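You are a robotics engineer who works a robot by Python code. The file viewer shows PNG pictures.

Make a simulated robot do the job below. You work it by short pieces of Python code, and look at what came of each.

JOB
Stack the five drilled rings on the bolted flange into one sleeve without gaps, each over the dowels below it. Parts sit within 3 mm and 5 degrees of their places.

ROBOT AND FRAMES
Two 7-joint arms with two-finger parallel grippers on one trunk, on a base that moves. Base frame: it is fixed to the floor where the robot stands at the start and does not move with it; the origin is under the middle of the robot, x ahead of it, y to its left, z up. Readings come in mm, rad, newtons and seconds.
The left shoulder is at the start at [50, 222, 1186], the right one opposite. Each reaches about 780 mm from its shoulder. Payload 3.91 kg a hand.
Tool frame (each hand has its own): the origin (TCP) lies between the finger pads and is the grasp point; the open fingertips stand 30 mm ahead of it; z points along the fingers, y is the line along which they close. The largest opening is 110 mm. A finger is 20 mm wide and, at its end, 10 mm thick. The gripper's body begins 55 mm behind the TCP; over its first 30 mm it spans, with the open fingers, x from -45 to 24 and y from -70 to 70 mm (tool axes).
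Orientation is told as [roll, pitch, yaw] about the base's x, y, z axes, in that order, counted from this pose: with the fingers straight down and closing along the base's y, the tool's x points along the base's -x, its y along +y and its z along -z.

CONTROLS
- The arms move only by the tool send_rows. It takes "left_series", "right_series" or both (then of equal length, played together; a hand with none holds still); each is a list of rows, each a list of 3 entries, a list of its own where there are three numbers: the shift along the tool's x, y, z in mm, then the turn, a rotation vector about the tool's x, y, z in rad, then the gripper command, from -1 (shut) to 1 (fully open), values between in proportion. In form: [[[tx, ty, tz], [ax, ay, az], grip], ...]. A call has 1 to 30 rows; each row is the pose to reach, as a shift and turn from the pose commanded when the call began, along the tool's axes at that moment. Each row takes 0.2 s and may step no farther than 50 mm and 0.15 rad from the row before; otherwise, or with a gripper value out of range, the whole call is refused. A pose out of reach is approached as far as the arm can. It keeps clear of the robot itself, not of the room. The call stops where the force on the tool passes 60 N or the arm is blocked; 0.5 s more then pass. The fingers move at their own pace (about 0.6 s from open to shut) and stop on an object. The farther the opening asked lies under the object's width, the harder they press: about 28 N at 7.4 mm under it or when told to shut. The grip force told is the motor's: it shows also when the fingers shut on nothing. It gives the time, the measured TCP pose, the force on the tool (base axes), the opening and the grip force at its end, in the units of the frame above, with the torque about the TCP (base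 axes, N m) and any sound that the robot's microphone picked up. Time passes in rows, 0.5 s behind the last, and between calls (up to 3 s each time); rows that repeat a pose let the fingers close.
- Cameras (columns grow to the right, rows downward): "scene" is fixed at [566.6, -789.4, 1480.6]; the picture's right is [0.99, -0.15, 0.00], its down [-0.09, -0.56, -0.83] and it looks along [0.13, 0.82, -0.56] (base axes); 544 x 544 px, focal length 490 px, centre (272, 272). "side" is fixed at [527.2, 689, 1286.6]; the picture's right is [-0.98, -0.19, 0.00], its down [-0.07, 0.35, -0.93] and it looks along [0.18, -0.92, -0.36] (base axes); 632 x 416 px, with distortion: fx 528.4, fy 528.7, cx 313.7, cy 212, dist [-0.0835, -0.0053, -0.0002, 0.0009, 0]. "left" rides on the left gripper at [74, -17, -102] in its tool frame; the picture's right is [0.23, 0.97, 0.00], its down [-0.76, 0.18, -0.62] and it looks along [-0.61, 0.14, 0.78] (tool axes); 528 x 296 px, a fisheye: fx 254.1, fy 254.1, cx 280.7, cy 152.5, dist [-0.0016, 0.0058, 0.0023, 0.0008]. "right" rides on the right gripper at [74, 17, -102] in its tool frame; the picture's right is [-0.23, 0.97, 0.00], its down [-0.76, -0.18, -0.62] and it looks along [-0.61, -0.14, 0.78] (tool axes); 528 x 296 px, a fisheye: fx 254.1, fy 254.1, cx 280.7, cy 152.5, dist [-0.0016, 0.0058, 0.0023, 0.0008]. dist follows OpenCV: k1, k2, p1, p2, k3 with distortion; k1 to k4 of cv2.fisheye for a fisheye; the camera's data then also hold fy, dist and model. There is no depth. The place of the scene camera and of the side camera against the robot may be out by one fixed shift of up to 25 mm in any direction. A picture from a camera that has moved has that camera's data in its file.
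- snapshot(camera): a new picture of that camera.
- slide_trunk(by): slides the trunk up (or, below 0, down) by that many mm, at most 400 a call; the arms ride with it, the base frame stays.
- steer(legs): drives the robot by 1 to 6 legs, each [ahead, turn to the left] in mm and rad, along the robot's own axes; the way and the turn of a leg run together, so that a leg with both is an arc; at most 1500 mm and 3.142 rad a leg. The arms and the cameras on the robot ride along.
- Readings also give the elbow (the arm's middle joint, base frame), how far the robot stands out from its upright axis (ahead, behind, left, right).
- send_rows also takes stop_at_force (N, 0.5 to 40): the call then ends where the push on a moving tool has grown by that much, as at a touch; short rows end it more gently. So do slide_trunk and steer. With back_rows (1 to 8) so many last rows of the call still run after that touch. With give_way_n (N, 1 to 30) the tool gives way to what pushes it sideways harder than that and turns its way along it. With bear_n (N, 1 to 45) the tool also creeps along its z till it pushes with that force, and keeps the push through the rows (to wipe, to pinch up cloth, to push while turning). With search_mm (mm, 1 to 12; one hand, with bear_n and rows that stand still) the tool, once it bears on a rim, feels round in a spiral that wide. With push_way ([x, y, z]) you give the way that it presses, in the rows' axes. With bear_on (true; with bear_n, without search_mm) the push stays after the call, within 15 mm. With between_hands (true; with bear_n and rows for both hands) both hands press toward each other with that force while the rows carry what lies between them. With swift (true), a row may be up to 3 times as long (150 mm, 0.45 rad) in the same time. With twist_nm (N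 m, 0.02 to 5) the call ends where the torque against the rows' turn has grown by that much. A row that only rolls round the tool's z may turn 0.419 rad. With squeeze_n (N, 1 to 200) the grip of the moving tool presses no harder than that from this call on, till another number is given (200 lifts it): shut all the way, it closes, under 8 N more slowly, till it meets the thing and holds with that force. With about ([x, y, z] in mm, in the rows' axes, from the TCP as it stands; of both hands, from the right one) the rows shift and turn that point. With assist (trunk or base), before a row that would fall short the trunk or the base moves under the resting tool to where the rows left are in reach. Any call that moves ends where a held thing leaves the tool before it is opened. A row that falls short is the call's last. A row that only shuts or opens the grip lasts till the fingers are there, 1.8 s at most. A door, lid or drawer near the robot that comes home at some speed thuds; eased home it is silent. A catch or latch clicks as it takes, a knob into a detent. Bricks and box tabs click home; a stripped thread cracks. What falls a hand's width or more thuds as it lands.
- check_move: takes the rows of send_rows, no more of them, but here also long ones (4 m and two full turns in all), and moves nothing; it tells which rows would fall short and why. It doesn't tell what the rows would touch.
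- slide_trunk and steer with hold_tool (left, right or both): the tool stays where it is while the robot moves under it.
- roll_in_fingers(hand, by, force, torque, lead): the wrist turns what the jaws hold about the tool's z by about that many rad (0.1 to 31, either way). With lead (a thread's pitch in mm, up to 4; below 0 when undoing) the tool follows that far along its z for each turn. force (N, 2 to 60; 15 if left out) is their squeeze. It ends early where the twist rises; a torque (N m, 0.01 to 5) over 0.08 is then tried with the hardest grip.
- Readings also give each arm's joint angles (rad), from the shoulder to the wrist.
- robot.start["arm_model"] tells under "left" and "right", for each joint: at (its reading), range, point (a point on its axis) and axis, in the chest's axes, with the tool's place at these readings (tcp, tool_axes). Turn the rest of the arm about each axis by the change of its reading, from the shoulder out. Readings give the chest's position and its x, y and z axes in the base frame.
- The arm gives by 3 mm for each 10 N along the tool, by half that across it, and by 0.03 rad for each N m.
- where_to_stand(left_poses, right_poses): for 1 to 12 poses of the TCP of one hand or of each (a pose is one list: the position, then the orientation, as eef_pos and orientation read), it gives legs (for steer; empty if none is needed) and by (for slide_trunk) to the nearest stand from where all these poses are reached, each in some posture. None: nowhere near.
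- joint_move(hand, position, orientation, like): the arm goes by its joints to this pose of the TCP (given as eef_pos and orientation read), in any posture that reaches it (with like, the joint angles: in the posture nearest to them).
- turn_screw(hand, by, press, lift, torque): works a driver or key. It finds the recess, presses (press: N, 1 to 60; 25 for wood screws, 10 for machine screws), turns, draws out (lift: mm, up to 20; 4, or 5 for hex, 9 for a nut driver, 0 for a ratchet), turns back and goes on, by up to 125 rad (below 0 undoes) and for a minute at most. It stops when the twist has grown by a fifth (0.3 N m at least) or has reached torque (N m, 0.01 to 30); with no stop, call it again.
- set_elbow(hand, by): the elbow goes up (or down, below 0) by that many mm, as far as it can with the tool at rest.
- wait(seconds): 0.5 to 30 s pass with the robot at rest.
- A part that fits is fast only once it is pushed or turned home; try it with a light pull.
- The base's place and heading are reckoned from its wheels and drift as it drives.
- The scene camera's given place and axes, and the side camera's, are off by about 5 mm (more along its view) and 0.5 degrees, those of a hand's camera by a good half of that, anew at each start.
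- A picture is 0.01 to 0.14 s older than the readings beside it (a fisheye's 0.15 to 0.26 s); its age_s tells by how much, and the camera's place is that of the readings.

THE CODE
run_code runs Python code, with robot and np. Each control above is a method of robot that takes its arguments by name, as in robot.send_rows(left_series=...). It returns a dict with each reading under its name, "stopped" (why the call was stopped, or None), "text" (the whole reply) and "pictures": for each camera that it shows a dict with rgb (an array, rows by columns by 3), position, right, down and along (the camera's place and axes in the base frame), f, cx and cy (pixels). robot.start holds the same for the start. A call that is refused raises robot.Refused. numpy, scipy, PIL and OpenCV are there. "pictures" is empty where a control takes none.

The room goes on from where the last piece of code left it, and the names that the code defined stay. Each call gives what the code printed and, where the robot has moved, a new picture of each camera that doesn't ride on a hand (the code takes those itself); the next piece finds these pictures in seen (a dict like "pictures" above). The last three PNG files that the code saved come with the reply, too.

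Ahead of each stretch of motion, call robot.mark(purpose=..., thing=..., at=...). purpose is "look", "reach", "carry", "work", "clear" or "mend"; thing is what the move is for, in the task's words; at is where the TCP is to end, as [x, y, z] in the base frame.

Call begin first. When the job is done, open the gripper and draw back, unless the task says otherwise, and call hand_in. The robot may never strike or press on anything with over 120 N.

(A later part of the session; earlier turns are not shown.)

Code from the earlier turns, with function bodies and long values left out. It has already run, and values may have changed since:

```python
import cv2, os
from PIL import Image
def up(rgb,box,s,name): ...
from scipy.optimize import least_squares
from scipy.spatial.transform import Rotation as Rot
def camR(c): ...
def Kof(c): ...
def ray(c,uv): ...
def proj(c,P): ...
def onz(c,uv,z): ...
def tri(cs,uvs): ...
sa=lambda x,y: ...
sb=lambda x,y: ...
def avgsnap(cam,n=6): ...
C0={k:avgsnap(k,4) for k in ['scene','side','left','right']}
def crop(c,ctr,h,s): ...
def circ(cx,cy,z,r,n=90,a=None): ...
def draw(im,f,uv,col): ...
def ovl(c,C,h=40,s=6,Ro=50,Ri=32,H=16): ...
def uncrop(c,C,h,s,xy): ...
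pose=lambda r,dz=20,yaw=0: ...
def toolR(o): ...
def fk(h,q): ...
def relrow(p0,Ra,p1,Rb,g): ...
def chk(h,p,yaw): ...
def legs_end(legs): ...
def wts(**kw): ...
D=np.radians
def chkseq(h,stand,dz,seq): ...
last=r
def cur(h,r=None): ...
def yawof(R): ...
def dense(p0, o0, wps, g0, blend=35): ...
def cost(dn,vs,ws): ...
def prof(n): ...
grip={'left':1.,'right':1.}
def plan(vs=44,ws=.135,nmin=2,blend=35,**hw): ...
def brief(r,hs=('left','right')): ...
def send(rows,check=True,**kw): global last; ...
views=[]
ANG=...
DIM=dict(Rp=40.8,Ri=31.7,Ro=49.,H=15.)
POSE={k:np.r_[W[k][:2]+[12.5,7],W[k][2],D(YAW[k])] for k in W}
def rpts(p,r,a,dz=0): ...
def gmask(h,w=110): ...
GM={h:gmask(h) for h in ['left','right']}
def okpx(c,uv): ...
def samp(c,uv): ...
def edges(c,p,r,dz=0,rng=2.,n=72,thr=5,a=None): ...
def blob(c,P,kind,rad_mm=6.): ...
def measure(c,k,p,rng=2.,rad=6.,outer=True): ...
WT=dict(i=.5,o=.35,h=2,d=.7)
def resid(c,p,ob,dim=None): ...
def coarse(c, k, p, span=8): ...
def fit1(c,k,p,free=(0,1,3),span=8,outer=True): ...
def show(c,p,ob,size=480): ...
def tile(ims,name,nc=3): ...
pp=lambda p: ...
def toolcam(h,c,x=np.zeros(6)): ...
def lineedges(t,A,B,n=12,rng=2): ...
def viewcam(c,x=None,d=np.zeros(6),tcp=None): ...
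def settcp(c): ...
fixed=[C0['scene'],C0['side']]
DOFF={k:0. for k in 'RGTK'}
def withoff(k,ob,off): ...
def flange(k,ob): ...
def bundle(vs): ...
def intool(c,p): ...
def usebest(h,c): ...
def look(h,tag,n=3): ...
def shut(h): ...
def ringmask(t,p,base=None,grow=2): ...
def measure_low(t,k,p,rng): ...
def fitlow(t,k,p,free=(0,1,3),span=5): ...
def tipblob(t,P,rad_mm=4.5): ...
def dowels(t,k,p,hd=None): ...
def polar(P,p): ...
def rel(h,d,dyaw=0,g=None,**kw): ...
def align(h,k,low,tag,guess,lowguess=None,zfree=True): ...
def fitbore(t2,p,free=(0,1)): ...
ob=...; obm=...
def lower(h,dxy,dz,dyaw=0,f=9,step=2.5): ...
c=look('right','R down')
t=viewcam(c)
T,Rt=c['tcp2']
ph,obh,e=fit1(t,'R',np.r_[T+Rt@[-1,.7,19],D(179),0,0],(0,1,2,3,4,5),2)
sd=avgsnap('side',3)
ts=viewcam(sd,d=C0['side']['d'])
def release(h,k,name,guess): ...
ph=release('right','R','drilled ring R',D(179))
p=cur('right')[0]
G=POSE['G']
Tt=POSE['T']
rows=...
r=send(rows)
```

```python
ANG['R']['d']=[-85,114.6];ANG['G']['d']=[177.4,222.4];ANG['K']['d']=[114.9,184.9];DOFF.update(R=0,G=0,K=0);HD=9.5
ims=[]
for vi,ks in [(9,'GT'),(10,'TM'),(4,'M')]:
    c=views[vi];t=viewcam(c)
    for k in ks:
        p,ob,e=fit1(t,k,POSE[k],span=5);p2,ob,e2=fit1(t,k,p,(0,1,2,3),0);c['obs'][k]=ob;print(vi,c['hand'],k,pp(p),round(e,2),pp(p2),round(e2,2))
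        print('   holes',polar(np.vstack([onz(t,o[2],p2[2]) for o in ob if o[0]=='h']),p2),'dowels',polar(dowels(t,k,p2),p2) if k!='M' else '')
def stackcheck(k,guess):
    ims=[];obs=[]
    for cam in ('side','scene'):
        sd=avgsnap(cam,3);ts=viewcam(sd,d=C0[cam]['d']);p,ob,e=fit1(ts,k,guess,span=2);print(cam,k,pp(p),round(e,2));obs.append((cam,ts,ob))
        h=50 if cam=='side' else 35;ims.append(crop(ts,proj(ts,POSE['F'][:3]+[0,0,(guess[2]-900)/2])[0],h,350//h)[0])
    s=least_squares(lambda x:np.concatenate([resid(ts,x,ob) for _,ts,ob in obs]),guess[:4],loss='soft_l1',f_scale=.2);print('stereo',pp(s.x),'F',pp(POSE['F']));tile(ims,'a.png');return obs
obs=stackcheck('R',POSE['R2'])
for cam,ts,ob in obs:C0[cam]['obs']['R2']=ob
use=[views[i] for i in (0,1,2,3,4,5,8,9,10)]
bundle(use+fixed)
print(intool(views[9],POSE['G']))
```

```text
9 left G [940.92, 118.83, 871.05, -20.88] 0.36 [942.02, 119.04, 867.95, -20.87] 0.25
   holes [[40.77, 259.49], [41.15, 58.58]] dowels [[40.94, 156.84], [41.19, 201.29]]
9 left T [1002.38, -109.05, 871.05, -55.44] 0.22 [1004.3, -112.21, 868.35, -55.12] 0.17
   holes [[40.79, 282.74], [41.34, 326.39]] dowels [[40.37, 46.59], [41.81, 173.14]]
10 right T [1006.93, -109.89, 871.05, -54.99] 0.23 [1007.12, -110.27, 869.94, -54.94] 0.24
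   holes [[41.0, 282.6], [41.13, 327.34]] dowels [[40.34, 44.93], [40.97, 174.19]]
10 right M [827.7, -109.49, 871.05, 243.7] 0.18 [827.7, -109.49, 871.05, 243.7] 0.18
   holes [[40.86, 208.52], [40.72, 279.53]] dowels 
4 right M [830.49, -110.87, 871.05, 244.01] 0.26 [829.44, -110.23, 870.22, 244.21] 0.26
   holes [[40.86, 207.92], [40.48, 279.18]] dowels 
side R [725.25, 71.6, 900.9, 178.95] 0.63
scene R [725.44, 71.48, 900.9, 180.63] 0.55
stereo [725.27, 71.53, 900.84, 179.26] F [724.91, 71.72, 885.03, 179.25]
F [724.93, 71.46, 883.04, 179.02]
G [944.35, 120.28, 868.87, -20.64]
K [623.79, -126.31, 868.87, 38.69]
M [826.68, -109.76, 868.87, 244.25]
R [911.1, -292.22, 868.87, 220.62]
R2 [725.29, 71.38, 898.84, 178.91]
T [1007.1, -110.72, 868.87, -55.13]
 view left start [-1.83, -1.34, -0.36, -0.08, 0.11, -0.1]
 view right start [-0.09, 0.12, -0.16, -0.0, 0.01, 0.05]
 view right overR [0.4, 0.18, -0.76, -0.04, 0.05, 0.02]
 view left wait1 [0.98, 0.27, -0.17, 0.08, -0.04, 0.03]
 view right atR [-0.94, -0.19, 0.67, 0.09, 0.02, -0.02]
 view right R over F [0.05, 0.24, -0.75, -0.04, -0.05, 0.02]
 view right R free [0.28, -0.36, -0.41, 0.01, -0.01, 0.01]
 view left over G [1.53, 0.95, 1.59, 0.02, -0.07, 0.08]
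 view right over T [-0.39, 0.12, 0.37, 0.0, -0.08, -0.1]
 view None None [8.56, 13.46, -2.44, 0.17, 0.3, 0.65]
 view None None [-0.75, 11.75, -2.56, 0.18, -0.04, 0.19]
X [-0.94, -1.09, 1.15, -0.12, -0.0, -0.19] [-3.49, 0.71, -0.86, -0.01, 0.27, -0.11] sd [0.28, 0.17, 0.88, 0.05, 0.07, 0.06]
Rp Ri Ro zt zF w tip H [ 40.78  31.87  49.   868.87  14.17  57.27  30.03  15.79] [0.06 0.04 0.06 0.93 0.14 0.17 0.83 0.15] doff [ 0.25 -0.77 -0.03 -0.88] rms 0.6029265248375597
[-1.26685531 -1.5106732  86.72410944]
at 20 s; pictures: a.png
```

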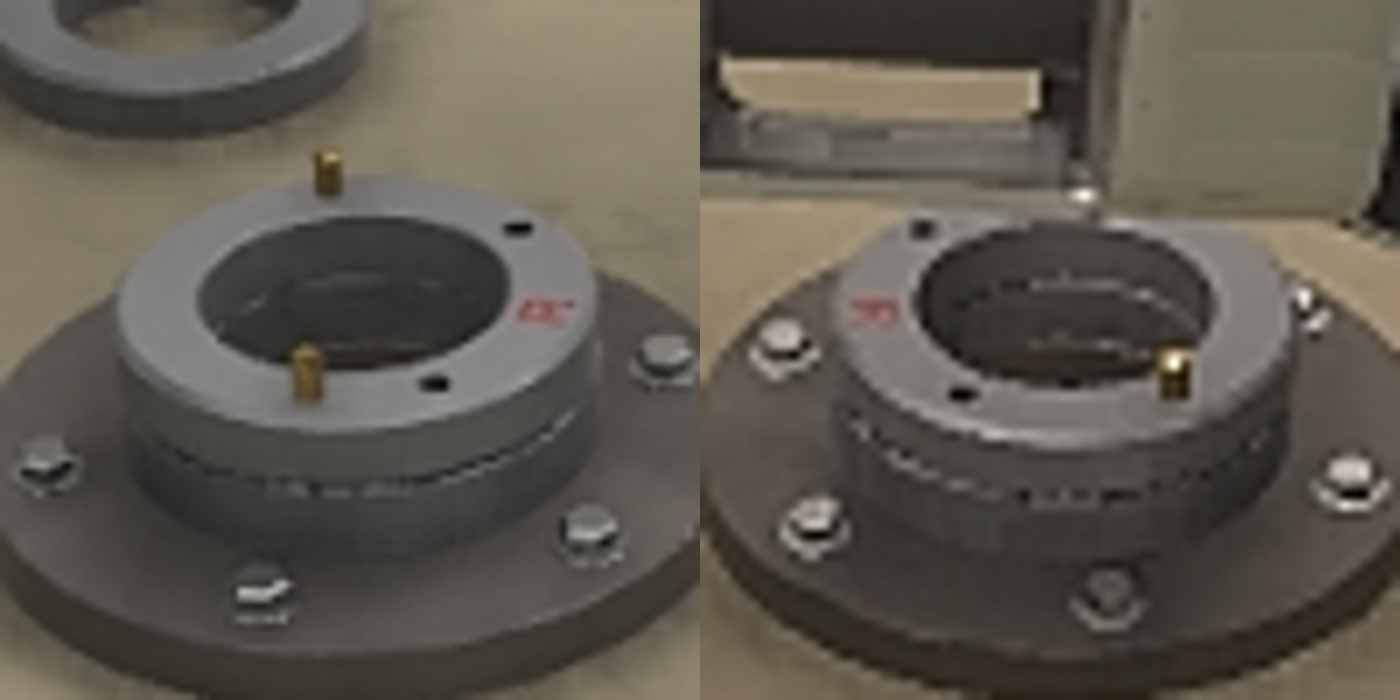

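```python
DIM['H']=16.
def descend(h,k,name,c,yaw=None):
    t=viewcam(c);p,ob,e=fit1(t,k,POSE[k],span=5);p,ob,e=fit1(t,k,p,(0,1,2,3),0);usebest(h,c);print('ring',pp(p))
    yaw=np.degrees(last[h+'_orientation'][2]) if yaw is None else yaw
    robot.mark(purpose='reach',thing=name,at=[p[0],p[1],p[2]+19])
    r=send(plan(vs=24,**{h:[[p[0],p[1],p[2]+52,yaw,1],[p[0],p[1],p[2]+19.3,yaw,1]]}))
    if not r: return None
    c=look(h,'at '+k);t=viewcam(c);p,ob,e=fit1(t,k,p,(0,1,2,3),4);c['obs'][k]=ob;it=intool(c,p);print(pp(p),round(e,2),'in tool',it.round(2))
    print('   holes',polar(np.vstack([onz(t,o[2],p[2]) for o in ob if o[0]=='h']),p),'dowels',polar(dowels(t,k,p),p) if k!='M' else '')
    up(c['rgb'],(0,0,528,296),2,'b.png');return p,it
pg,it=descend('left','G','drilled ring D',views[9])
assert abs(it[0])<3.5 and abs(it[1])<3 and 15.5<it[2]<22.5
r=shut('left');assert 96<r['left_gripper_width']<102
tgt=np.degrees(POSE['R2'][3])+np.mean(ANG['R']['d'])+180-360;print('target',tgt)
F=POSE['R2'];yw=np.degrees(r['left_orientation'][2])+tgt-np.degrees(pg[3]);p0=cur('left')[0]
robot.mark(purpose='carry',thing='drilled ring D',at=[F[0],F[1],F[2]+35])
r=send(plan(left=[[p0[0],p0[1],982,2,-1],[F[0],F[1],F[2]+35+42,yw,-1]],blend=50))
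up(avgsnap('left',2)['rgb'],(0,0,528,296),3,'b.png')
```

```text
ring [942.86, 119.37, 866.81, -20.78]
t 21.7 stopped: None {}
  left [943.0, 120.0, 887.0] [0.003, 0.003, 0.01] F [0.2, -0.1, 0.6] M [0.02, 0.0, 0.0] w 110.1 0.0 q [1.395, -0.061, -1.665, 0.565, -1.597, 1.382, -2.606]
  chest [369.6, 22.3, 1187.0]
look at G 11 cam-tcp diff [-1.3 -1.4  0.2]
[941.52, 119.73, 869.63, -20.99] 0.29 in tool [ 0.79  0.4  17.49]
   holes [[40.72, 259.58], [40.99, 58.68]] dowels [[41.6, 158.74], [42.34, 201.49]]
t 22.6 stopped: None {'left_mean force': [0.07, 0.69, 0.34], 'right_mean force': [-0.07, -0.04, 0.06]}
  left [943.0, 119.5, 886.8] [0.005, 0.003, 0.008] F [0.4, 0.2, -0.1] M [0.22, 0.03, -0.07] w 99.3 28.0 q [1.395, -0.063, -1.665, 0.564, -1.597, 1.382, -2.604]
  chest [369.7, 22.4, 1187.0]
target 13.706613686562264
t 25.2 stopped: None {}
  left [725.2, 72.2, 975.6] [-0.007, 0.005, 0.611] F [0.0, 0.7, -5.9] M [0.04, 0.0, 0.0] w 99.3 28.3 q [1.573, 0.328, -1.642, 1.902, -1.592, 1.494, -1.07]
  chest [369.9, 22.3, 1187.4]
at 25 s; pictures: scene, side, b.png
```

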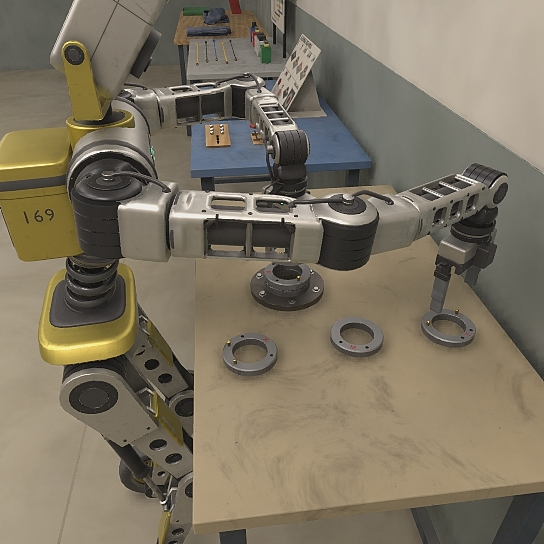

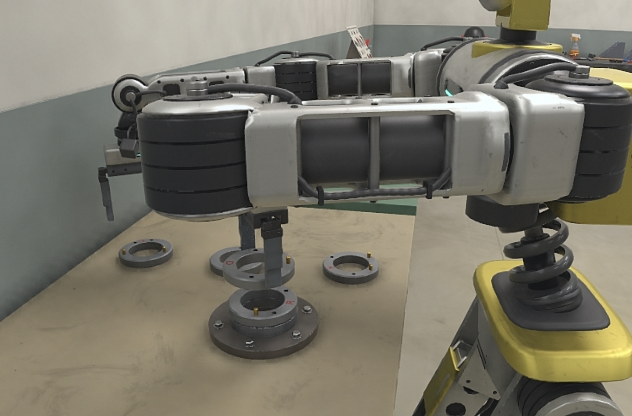

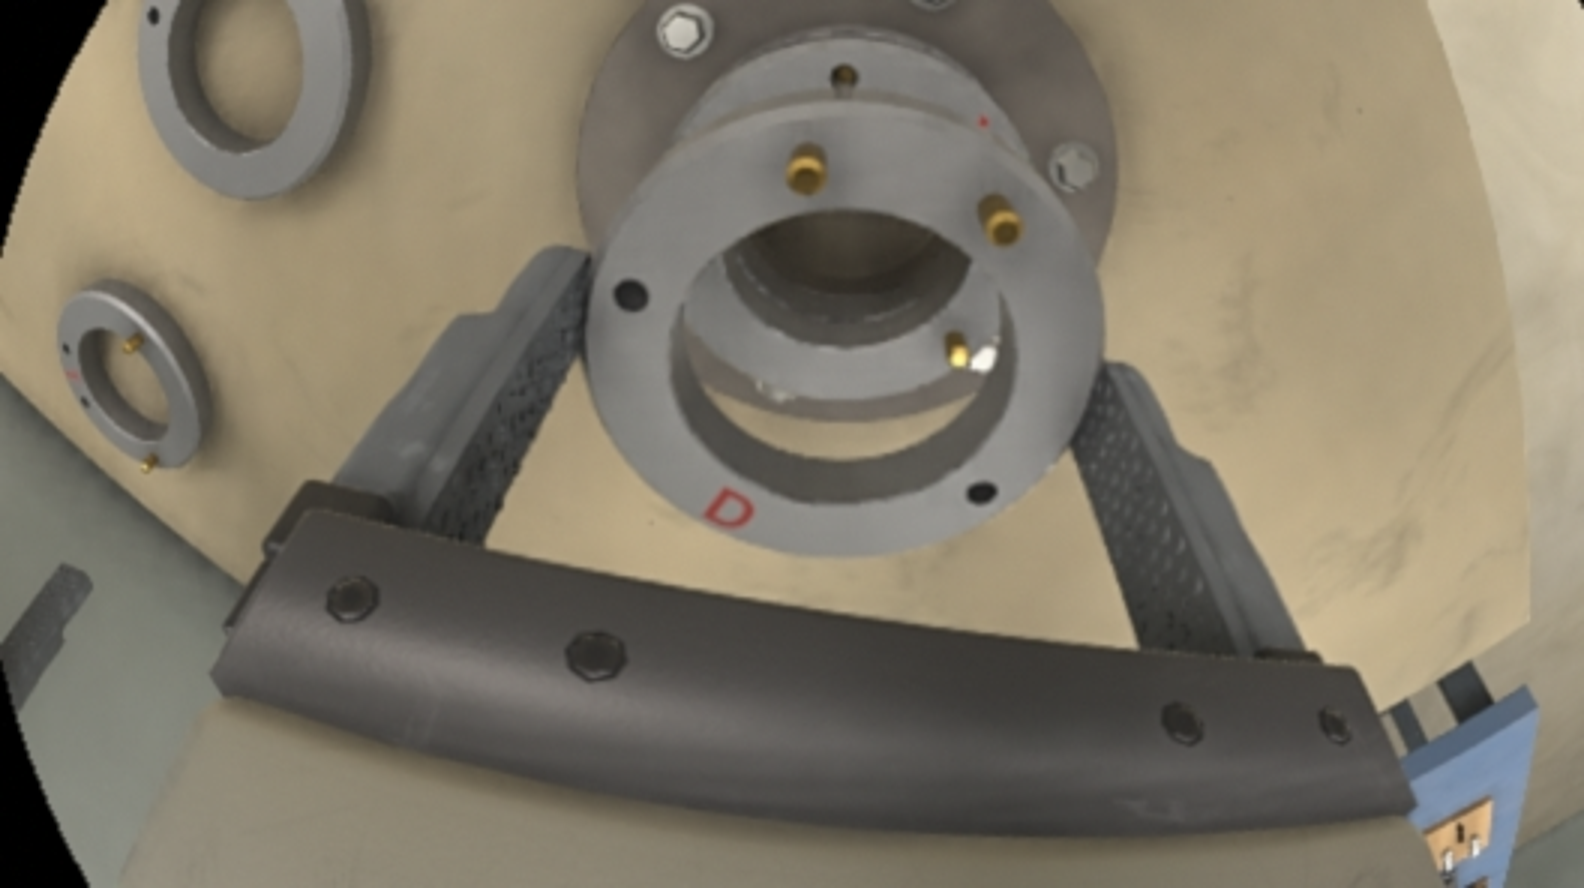

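```python
ANG['G']['h']=[-79.55,79.55];ANG['R']['h']=[-49.9,49.9];ANG['R']['d']=[-84.6,114.5];ANG['M']['h']=[-35.5,35.5];ANG['T']['h']=[-22.35,22.35];ANG['G']['d']=[177.4,222.1];WT['d']=.25
def align(h,k,low,tag,guess,c=None):
    c=c or look(h,tag);t=viewcam(c);T,Rt=c['tcp2'];kl=low[0]
    ph,obh,e=fit1(t,k,np.r_[T+Rt@[0,0,18.5],guess,0,0],(0,1,2,3,4,5),3);print('held',pp(ph),round(e,2))
    ph0,obh,e=fit1(t,k,ph[:4],(0,1,2,3),0);print('held flat',pp(ph0),round(e,2),'in tool',intool(c,ph0).round(2))
    m=ringmask(t,ph,GM[h],1.5).astype(np.uint8)
    for z in (3,9):
        for uv in (proj(t,rpts(ph,DIM['Rp'],D(ANG[k]['d']),z)) if ANG[k]['d'] else []): cv2.circle(m,(int(uv[0]),int(uv[1])),9,0,-1)
    t2=dict(t);t2['mask']=m
    pf,obf,e=fitlow(t2,kl,POSE[low],(0,1));print('low',pp(pf),round(e,2),'offset',(pf-ph0)[:3].round(2))
    pf2,obf2,e=fitlow(t2,kl,pf,(0,1,2,3),0);print('low z',pp(pf2),round(e,2),'offset',(pf2-ph0)[:3].round(2))
    sd=avgsnap('side',3);ts=viewcam(sd,d=C0['side']['d']);m=np.ones((416,632),np.uint8);sy=1 if Rt[1,1]>0 else -1
    box=np.array([[x,sy*y,z] for x in(-13,13) for y in(49,66) for z in(-60,33)])@Rt.T+T;cv2.fillConvexPoly(m,cv2.convexHull(proj(ts,box).round().astype(np.int32)),0);ts['mask']=m
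    ps,obs_,e=fit1(ts,k,ph0,(0,1,3),4);print('side held',pp(ps),round(e,2))
    ts2=dict(ts);ts2['mask']=ringmask(ts,ps,m,1.)
    pls,obl,e=fitlow(ts2,kl,POSE[low],span=0);print('side low',pp(pls),round(e,2),'offset',(pls-ps)[:2].round(2))
    def f(x):
        o=x[:4];a=x[4:8];b=np.r_[x[8:10],POSE[low][2],x[10]]
        return np.r_[resid(t,a-o,obh),resid(t2,a,obf2),resid(ts,b-o,obs_),resid(ts2,b,obl),.01*(x[10]-x[7]),.01*x[3]]
    s=least_squares(f,np.r_[pf-ph0,pf,pls[[0,1,3]]],loss='soft_l1',f_scale=.15);o=s.x[:4];pl=s.x[4:8];print('JOINT offset',pp(o),'gap',round(-o[2]-16,1),'low',pp(pl))
    hs=np.vstack([onz(t,q[2],ph0[2]) for q in obh if q[0]=='h']);ds=dowels(t,kl,pl);print('holes',polar(hs,ph0),'dowels',polar(ds,pl),'visible',okpx(t2,proj(t,ds)))
    print('dowel-hole',[(d-hs[np.argmin(np.linalg.norm((hs-d)[:,:2],axis=1))])[:2].round(2).tolist() for d in ds])
    c['obs']={low:obf2};tile([show(t,ph,obh,700),show(t,pl,obf2,700),show(ts,ps,obs_,700),show(ts,pls,obl,700)],'a.png',2)
    return c,o,ph0,ps,pls
c,o,ph0,ps,pls=align('left','G','R2','G over R',D(13.7))
```

```text
look G over R 12 cam-tcp diff [-0.5  0.3 -0.8]
held [724.46, 71.05, 958.75, 13.19, -1.0, -0.12] 0.19
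held flat [724.74, 71.11, 958.26, 13.59] 0.22 in tool [ 0.77 -0.8  16.96]
low [722.22, 69.18, 898.84, 178.91] 0.17 offset [ -2.52  -1.94 -59.42]
low z [721.42, 68.24, 900.85, 177.64] 0.15 offset [ -3.32  -2.88 -57.41]
side held [727.41, 75.03, 958.26, 14.07] 0.72
side low [725.35, 71.25, 898.84, 177.08] 0.93 offset [-2.06 -3.78]
JOINT offset [-2.75, -2.32, -58.6, 162.98] gap 42.6 low [721.97, 68.78, 899.69, 176.57]
holes [[40.76, 294.0], [40.51, 93.43]] dowels [[40.92, 93.69], [44.22, 282.72]] visible [ True False]
dowel-hole [[-2.98, -1.93], [-9.61, -8.23]]
at 25 s; pictures: a.png
```

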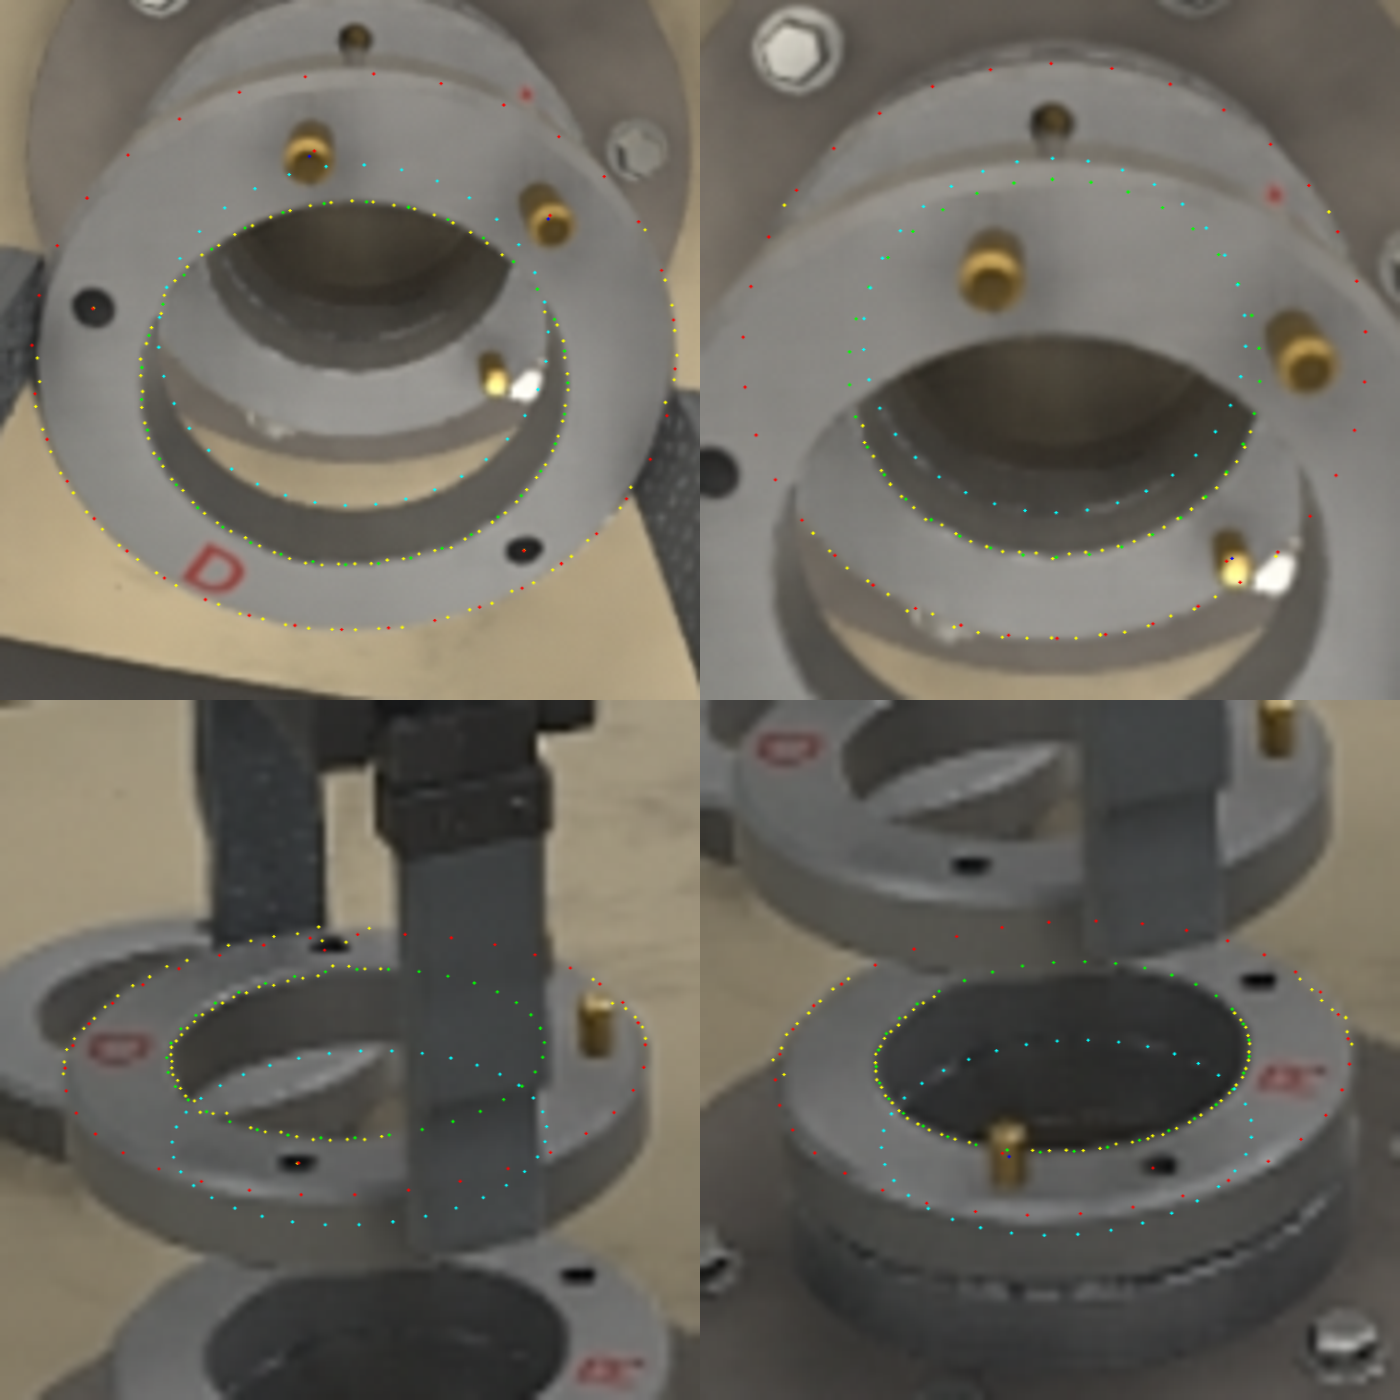

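```python
blob_old=blob
def blob(c,P,kind,rad_mm=6.,force=False):
    if kind!='h': return blob_old(c,P,kind,rad_mm)
    P=np.array(P,float)
    if not force and not okpx(c,proj(c,P))[0]: return None
    g=np.arange(-5.5,5.51,.25);xx,yy=np.meshgrid(g,g);m=np.hypot(xx,yy)<5.5;d=np.c_[xx[m],yy[m],0*xx[m]];P1=P.copy()
    for it in range(4):
        v=-samp(c,proj(c,P1+d)).mean(1);lo=np.percentile(v,30);hi=np.percentile(v,95)
        if hi-lo<20: return None
        w=np.clip((v-lo)/(hi-lo)-.4,0,.3);P1=P1+(w[:,None]*d).sum(0)/w.sum()
    if np.linalg.norm(P1-P)>4: return None
    if not force and not okpx(c,proj(c,P1+np.array([[2,0,0],[-2,0,0],[0,2,0],[0,-2,0]]))).all(): return None
    return proj(c,P1)[0]
t=viewcam(c);pl=np.r_[721.97,68.9,899.7,D(178.9)]
P=rpts(pl,DIM['Rp'],[D(49.9)])[0];print('R hole',polar(onz(t,blob(t,P,'h',force=True),pl[2]),pl))
c,o,ph0,ps,pls=align('left','G','R2','G over R',D(13.7),c)
```

```text
R hole [[40.41, 229.11]]
held [724.46, 71.03, 958.77, 13.2, -0.98, -0.08] 0.18
held flat [724.74, 71.09, 958.29, 13.62] 0.22 in tool [ 0.78 -0.81 16.93]
low [722.22, 69.18, 898.84, 178.91] 0.17 offset [ -2.52  -1.92 -59.45]
low z [721.42, 68.24, 900.85, 177.64] 0.15 offset [ -3.32  -2.86 -57.44]
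side held [727.0, 74.98, 958.29, 13.18] 0.2
side low [725.32, 71.34, 898.84, 179.11] 0.11 offset [-1.68 -3.64]
JOINT offset [-2.55, -2.26, -58.74, 165.46] gap 42.7 low [722.16, 68.82, 899.57, 179.07]
holes [[40.77, 294.04], [40.55, 93.41]] dowels [[40.96, 93.91], [35.33, 288.41]] visible [ True False]
dowel-hole [[-2.96, -1.88], [-8.03, 1.43]]
at 25 s; pictures: a.png
```

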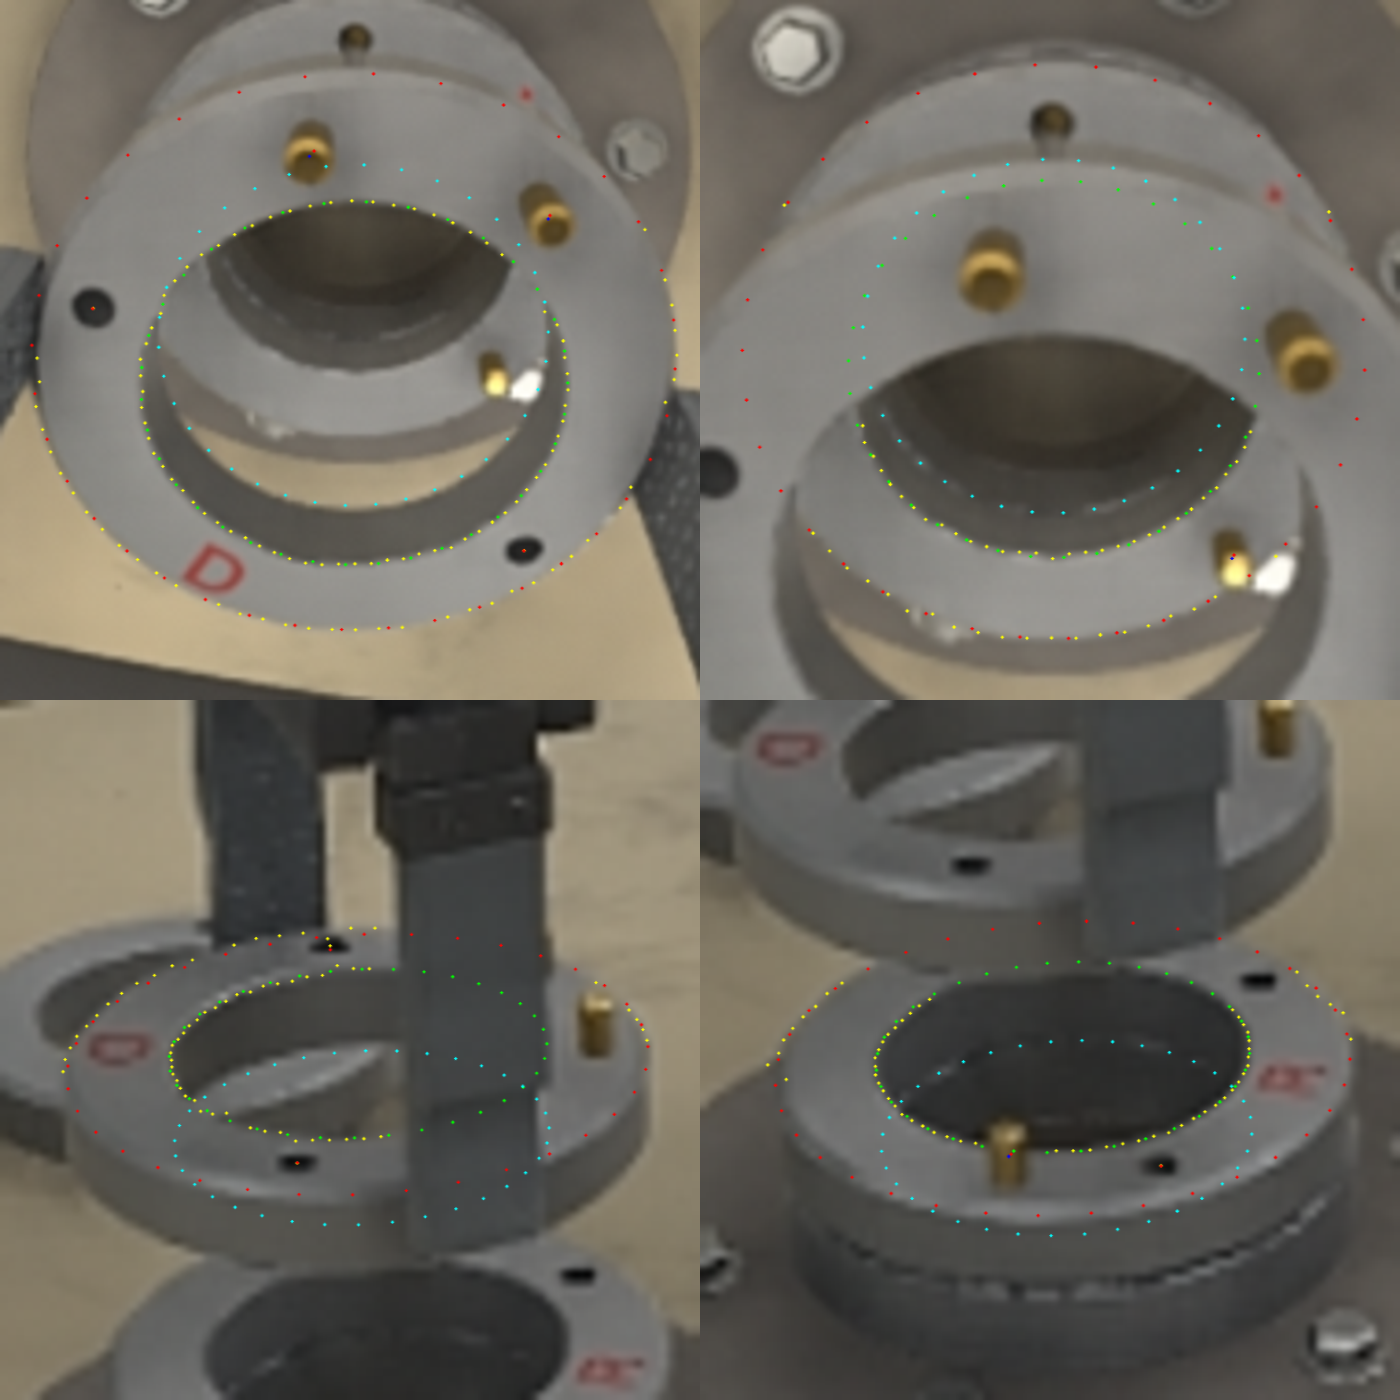

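```python
RP={'left':[.005,.003],'right':[0,0]}
def rel(h,d,dyaw=0,g=None,**kw):
    p,R=cur(h);yaw=last[h+'_orientation'][2]+D(dyaw);Rb=toolR([*RP[h],yaw]);p=p+d+(R-Rb)@[0,0,18]
    return plan(**{h:[[*p,np.degrees(yaw),grip[h] if g is None else g,*RP[h]]]},**kw)
def lower(h,dxy,dz,dyaw=0,f=9,step=2.5):
    p,R=cur(h);Rb=Rot.from_euler('z',D(dyaw)).as_matrix()@R;zs=np.r_[1,2,np.arange(2+step,dz-.5,step),dz]
    rows=[relrow(p,R,p+[dxy[0],dxy[1],-z],Rb,grip[h]) for z in zs]
    r=send({h+'_series':rows},stop_at_force=f);print('sank',(p-cur(h)[0]).round(1));return r
def near(h,k,low,guess,prev):
    c0,o0,ph00,ps0,pls=prev
    c=look(h,k+' near');t=viewcam(c);T,Rt=c['tcp2']
    ph,obh,e=fit1(t,k,np.r_[T+Rt@intool(c0,ph00),guess,0,0],(0,1,2,3,4,5),2);print('held',pp(ph),round(e,2))
    ph0,obh,e=fit1(t,k,ph[:4],(0,1,2,3),0);print('held flat',pp(ph0),'by readings offset',pp(o0-(ph0-ph00)))
    t2=dict(t);t2['mask']=ringmask(t,ph,GM[h],1.5);pl,obl,e=fitbore(t2,ph00+o0);print('bore offset',(pl-ph0)[:3].round(2),round(e,2))
    u=t['position'][:2]-pl[:2];u/=np.linalg.norm(u);n1=np.array([-u[1],u[0]])
    sd=avgsnap('side',3);ts=viewcam(sd,d=C0['side']['d']);m=np.ones((416,632),np.uint8);sy=1 if Rt[1,1]>0 else -1
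    box=np.array([[x,sy*y,z] for x in(-13,13) for y in(49,66) for z in(-60,33)])@Rt.T+T;cv2.fillConvexPoly(m,cv2.convexHull(proj(ts,box).round().astype(np.int32)),0);ts['mask']=m
    ps,obs_,e=fit1(ts,k,np.r_[pls[:2],pls[2]+ph0[2]-pl[2],ph0[3]],(0,1,3),3);print('side offset',pp(pls-ps),round(e,2))
    u=ts['position'][:2]-pl[:2];u/=np.linalg.norm(u);n2=np.array([-u[1],u[0]])
    x=np.linalg.solve([n1,n2],[n1@(pl-ph0)[:2],n2@(pls-ps)[:2]]);print('CROSS offset',x.round(2),'gap',round(ph0[2]-pl[2]-16,1))
    tile([show(t,pl,obl,700),show(ts,ps,obs_,700)],'a.png');return x
send(rel('left',[-2.6,-2.2,-29],0.45,vs=14))
x=near('left','G','R2',D(14),(c,o,ph0,ps,pls))
```

```text
t 26.3 stopped: None {}
  left [722.1, 70.4, 948.0] [0.007, 0.005, 0.618] F [0.5, -0.1, -4.3] M [0.02, -0.03, 0.01] w 99.3 28.3 q [1.524, 0.312, -1.688, 1.885, -1.646, 1.463, -1.054]
  chest [369.9, 22.4, 1187.4]
look G near 13 cam-tcp diff [ 1.7  0.5 -1. ]
held [722.51, 69.6, 930.87, 13.81, -0.16, 0.49] 0.17
held flat [722.58, 69.7, 930.59, 13.88] by readings offset [-0.39, -0.87, -31.04, 165.2]
bore offset [ -0.58  -1.19 -31.04] 0.23
side offset [0.38, -0.17, -31.04, 165.51] 0.24
CROSS offset [ 0.36 -0.09] gap 15.0
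at 26 s; pictures: scene, side, a.png
```

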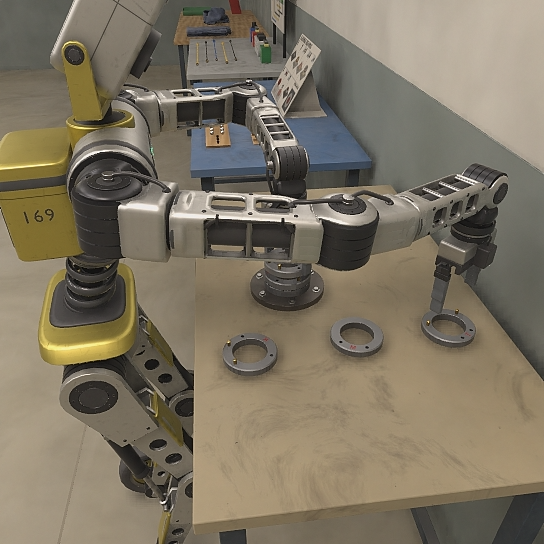

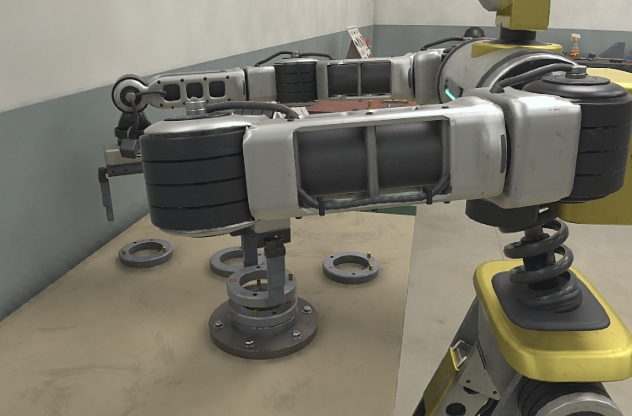

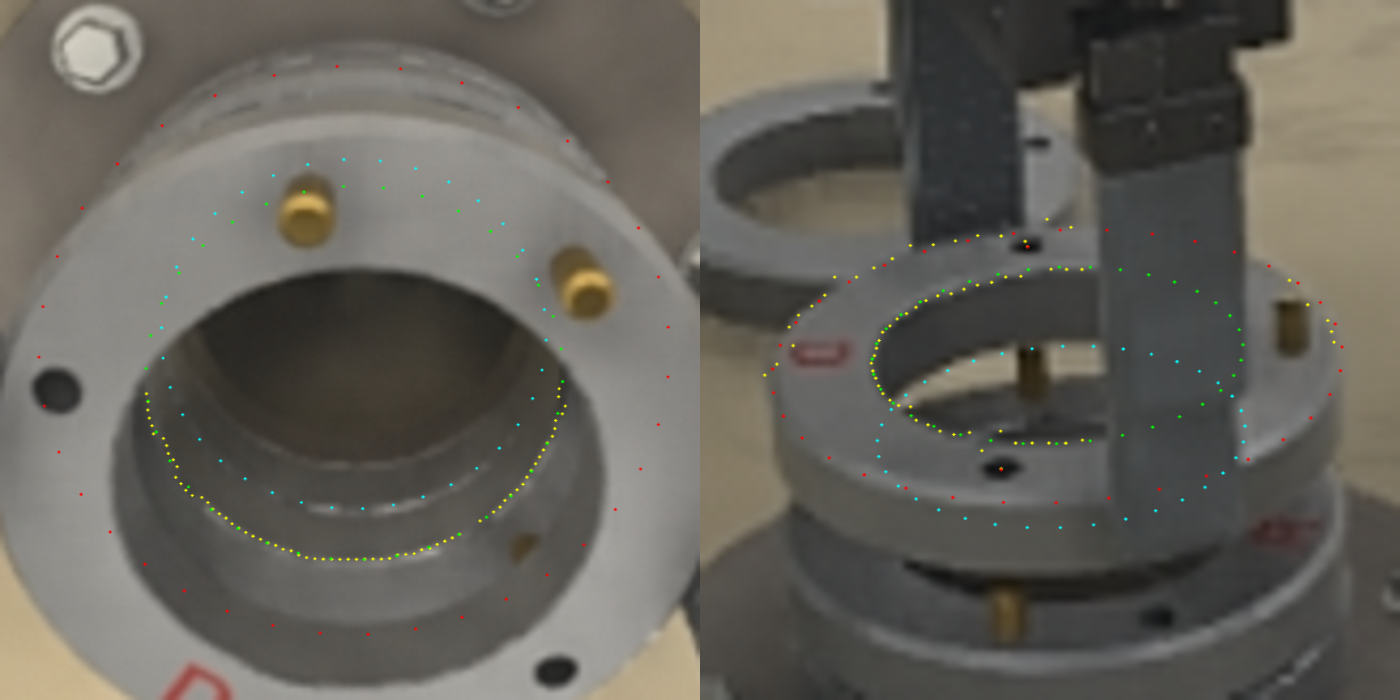

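```python
r=lower('left',[.2,-.3],18,.2)
def seatlook(h,k,guess):
    c=look(h,k+' down');t=viewcam(c);T,Rt=c['tcp2'];ph,obh,e=fit1(t,k,np.r_[T+Rt@[0,0,18],guess,0,0],(0,1,2,3,4,5),3);print(pp(ph),round(e,2),intool(c,ph).round(1))
    sd=avgsnap('side',3);ts=viewcam(sd,d=C0['side']['d']);tile([show(t,ph,obh,700),crop(ts,proj(ts,ph[:3]-[0,0,20])[0],50,7)[0]],'a.png')
seatlook('left','G',D(14))
```

```text
t 28.3 stopped: None {}
  left [723.2, 70.3, 932.5] [0.007, 0.005, 0.618] F [-1.3, 2.3, 2.8] M [-0.28, -0.04, 0.01] w 99.3 28.4 q [1.497, 0.307, -1.71, 1.873, -1.679, 1.442, -1.058]
  chest [369.4, 22.4, 1187.5]
sank [-0.3  0.4 15. ]
look G down 14 cam-tcp diff [-1.2  0.   1.3]
[722.16, 69.19, 916.5, 13.92, -0.07, 0.37] 0.18 [ 0.9 -0.8 16.7]
at 28 s; pictures: scene, side, a.png
```

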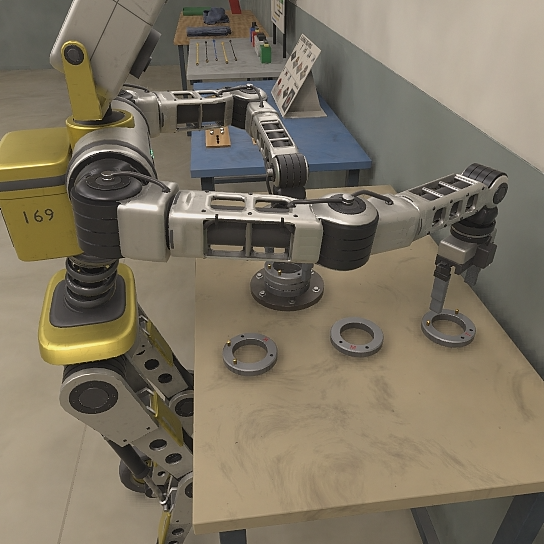

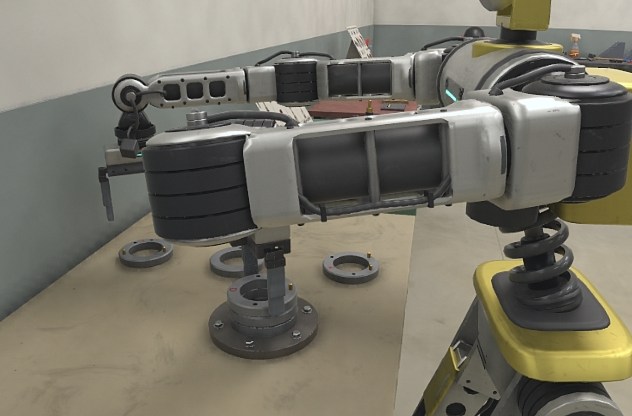

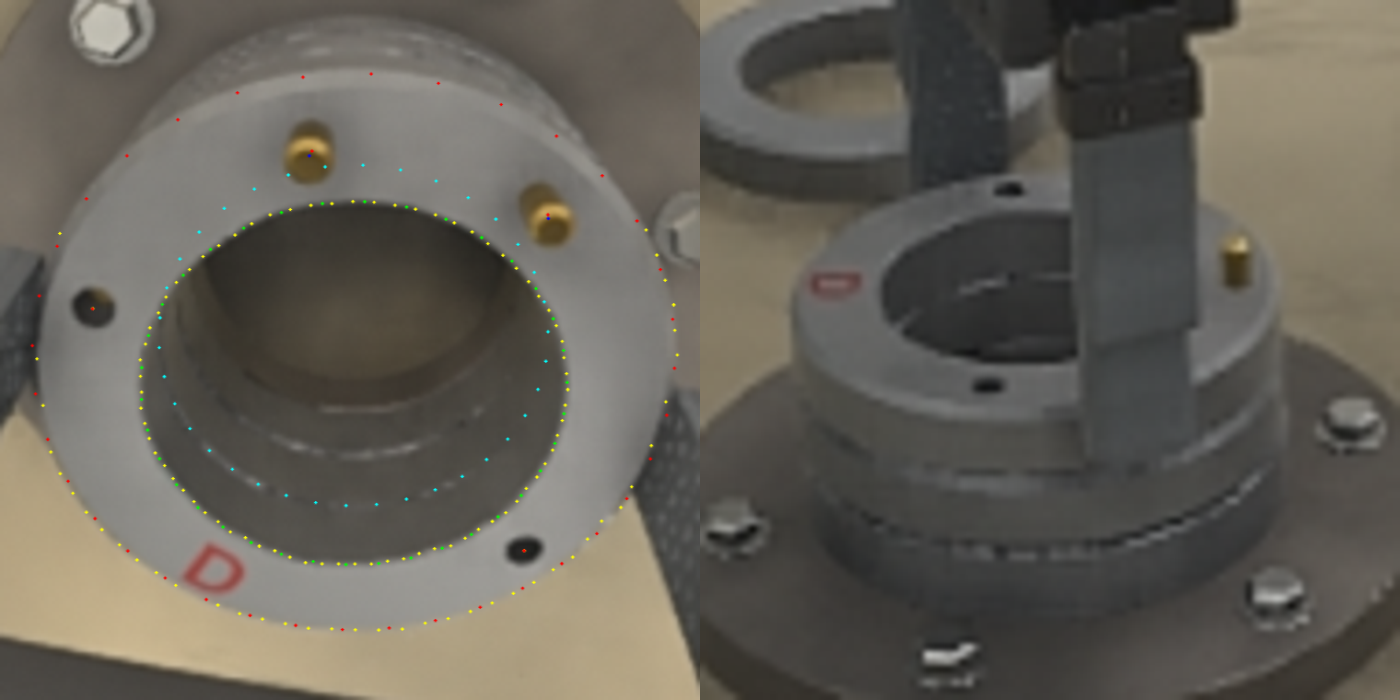

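```python
ph=release('left','G','drilled ring D',D(14))
assert abs(ph[2]-916)<2
p=cur('left')[0]
c=look('right','over T again');t=viewcam(c);pt,ob,e=fit1(t,'T',POSE['T'],span=5);pt,ob,e=fit1(t,'T',pt,(0,1,2,3),0);print(pp(pt))
print(robot.check_move(**plan(vs=24,right=[[pt[0],pt[1],pt[2]+52,-55,1],[pt[0],pt[1],pt[2]+19,-55,1]]))['text'])
robot.mark(purpose='clear',thing='drilled ring D',at=[815,290,1035])
r=send(plan(left=[[p[0],p[1],1000,35,1],[815,290,1038,22,1]],blend=40))
obs=stackcheck('G',np.r_[725.2,71.4,914.9,D(14)])
```

```text
t 29.3 stopped: None {'left_mean force': [-0.31, 0.18, -2.22], 'right_mean force': [0.39, 0.13, 0.15]}
  left [723.5, 70.2, 932.6] [0.007, 0.005, 0.618] F [0.5, -0.9, 0.7] M [0.0, 0.0, -0.01] w 110.3 0.2 q [1.497, 0.309, -1.709, 1.873, -1.679, 1.442, -1.058]
  chest [369.7, 22.3, 1187.4]
look G free 15 cam-tcp diff [-1.2  0.   1.4]
placed [722.37, 69.12, 916.55, 13.91, -0.23, 0.51] 0.17
placed flat [722.44, 69.22, 916.26, 13.95] 0.19
dowels [[42.02, 193.42], [42.69, 235.8]]
look over T again 16 cam-tcp diff [-0.8  0.5  0.7]
[1006.3, -110.5, 867.59, -55.55]
every row is in reach
t 31.7 stopped: None {}
  left [812.8, 291.2, 1036.8] [0.002, -0.008, 0.39] F [-0.1, 0.4, -0.2] M [0.01, 0.02, -0.01] w 110.3 0.1 q [1.649, 0.81, -1.55, 1.679, -1.513, 1.641, -1.991]
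  chest [369.6, 22.3, 1187.4]
side G [725.26, 71.28, 914.9, 13.54] 0.19
scene G [725.73, 70.62, 914.9, 13.23] 0.28
stereo [725.55, 70.87, 914.63, 13.73] F [724.93, 71.46, 883.04, 179.02]
at 32 s; pictures: scene, side, a.png
```

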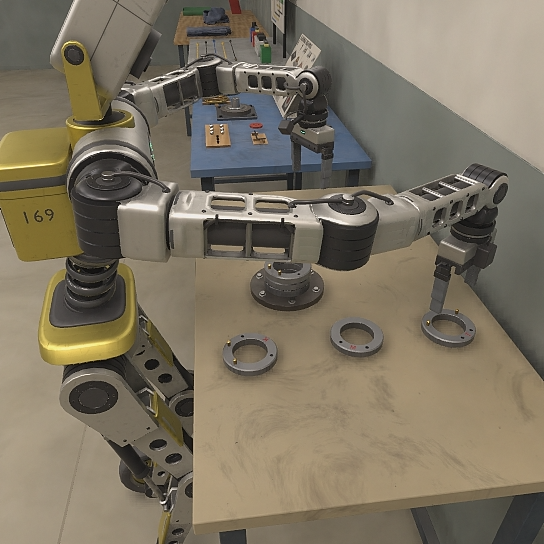

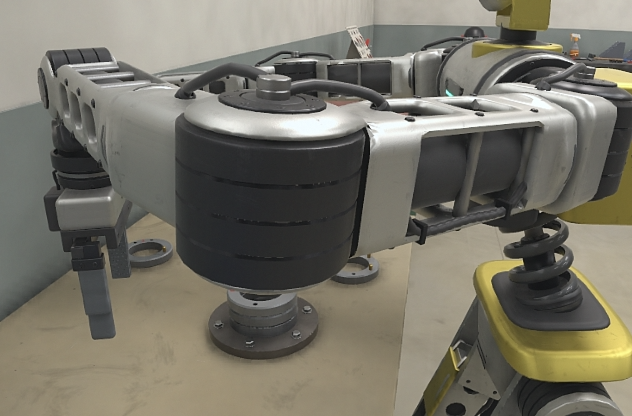

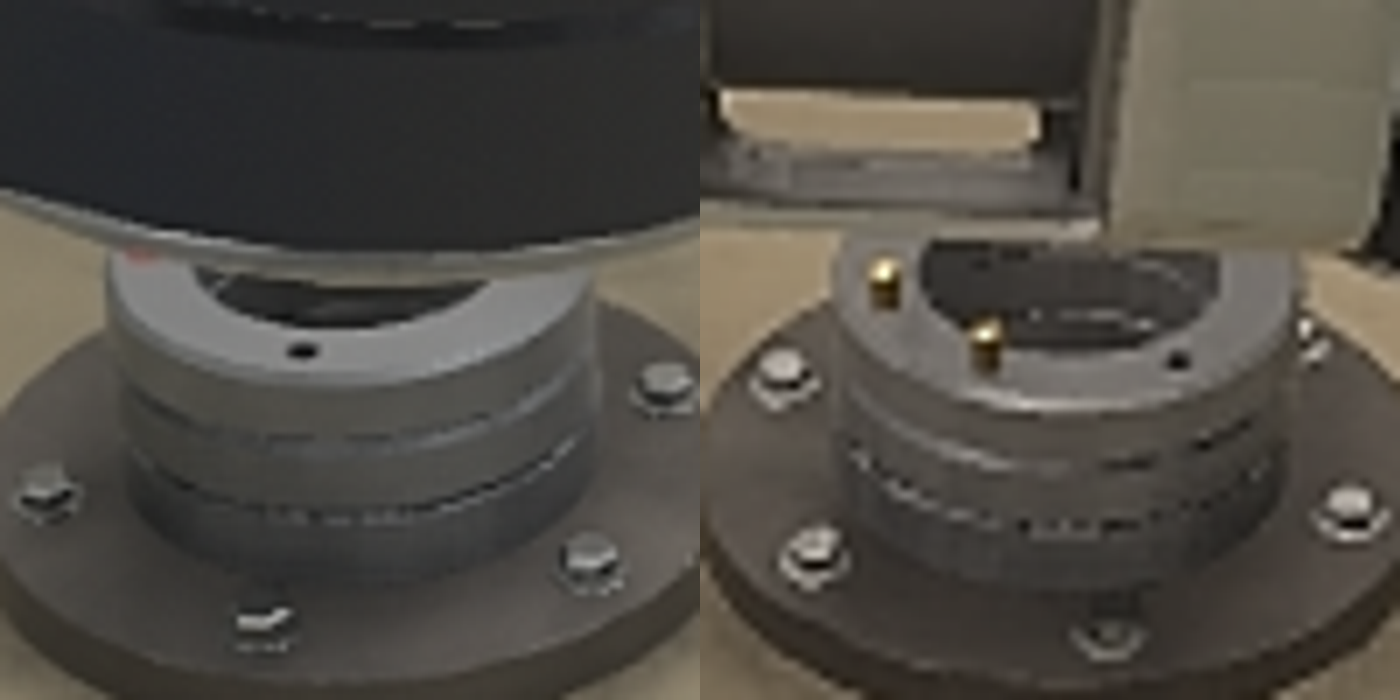

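```python
POSE['G2']=np.r_[725.4,71.1,914.8,D(13.8)]
pg,it=descend('right','T','drilled ring T',views[16],-55)
assert abs(it[0])<3.5 and abs(it[1])<3 and 15.5<it[2]<23.5
r=shut('right');assert 96<r['right_gripper_width']<102
RP['right']=r['right_orientation'][:2];zpick=r['right_eef_pos'][2]
tgt=13.8+np.mean(ANG['G']['d'])-360;print('target',tgt)
F=POSE['G2'];yw=np.degrees(r['right_orientation'][2])+tgt-np.degrees(pg[3]);p0=cur('right')[0]
robot.mark(purpose='carry',thing='drilled ring T',at=[F[0],F[1],F[2]+35])
r=send(plan(right=[[p0[0]-5,p0[1],990,-58,-1,*RP['right']],[F[0],F[1]+1,F[2]+35+42,yw,-1,*RP['right']]],blend=50))
up(avgsnap('right',2)['rgb'],(0,0,528,296),3,'b.png')
```

```text
ring [1006.3, -110.5, 867.59, -55.55]
t 33.4 stopped: None {}
  right [1006.1, -111.2, 887.4] [0.001, -0.005, -0.955] F [-0.2, 0.1, 0.5] M [0.01, -0.02, 0.02] w 109.9 0.0 q [1.363, 0.211, -1.503, 0.503, -1.693, 1.403, -1.782]
  chest [369.6, 22.4, 1187.4]
look at T 17 cam-tcp diff [-0.5  0.5 -0.1]
[1006.49, -109.82, 868.52, -55.44] 0.25 in tool [ 0.61  1.16 18.8 ]
   holes [[40.85, 282.16], [40.97, 327.03]] dowels [[39.96, 46.96], [40.77, 174.58]]
t 34.3 stopped: None {'left_mean force': [0.25, 0.09, 0.24], 'right_mean force': [-0.23, 0.04, 0.27]}
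  right [1006.1, -111.1, 887.4] [0.001, -0.005, -0.955] F [-0.5, -2.0, -0.1] M [0.0, -0.03, 0.0] w 98.9 28.2 q [1.363, 0.211, -1.503, 0.503, -1.693, 1.403, -1.782]
  chest [369.6, 22.3, 1187.4]
target -146.45
t 37.8 stopped: None {}
  right [723.9, 71.9, 993.5] [-0.004, -0.007, -2.546] F [1.0, -0.3, -6.2] M [-0.01, -0.03, 0.0] w 98.9 28.1 q [1.438, 0.25, -1.449, 1.843, -1.665, 1.689, 1.094]
  chest [369.8, 22.4, 1187.4]
at 38 s; pictures: scene, side, b.png
```

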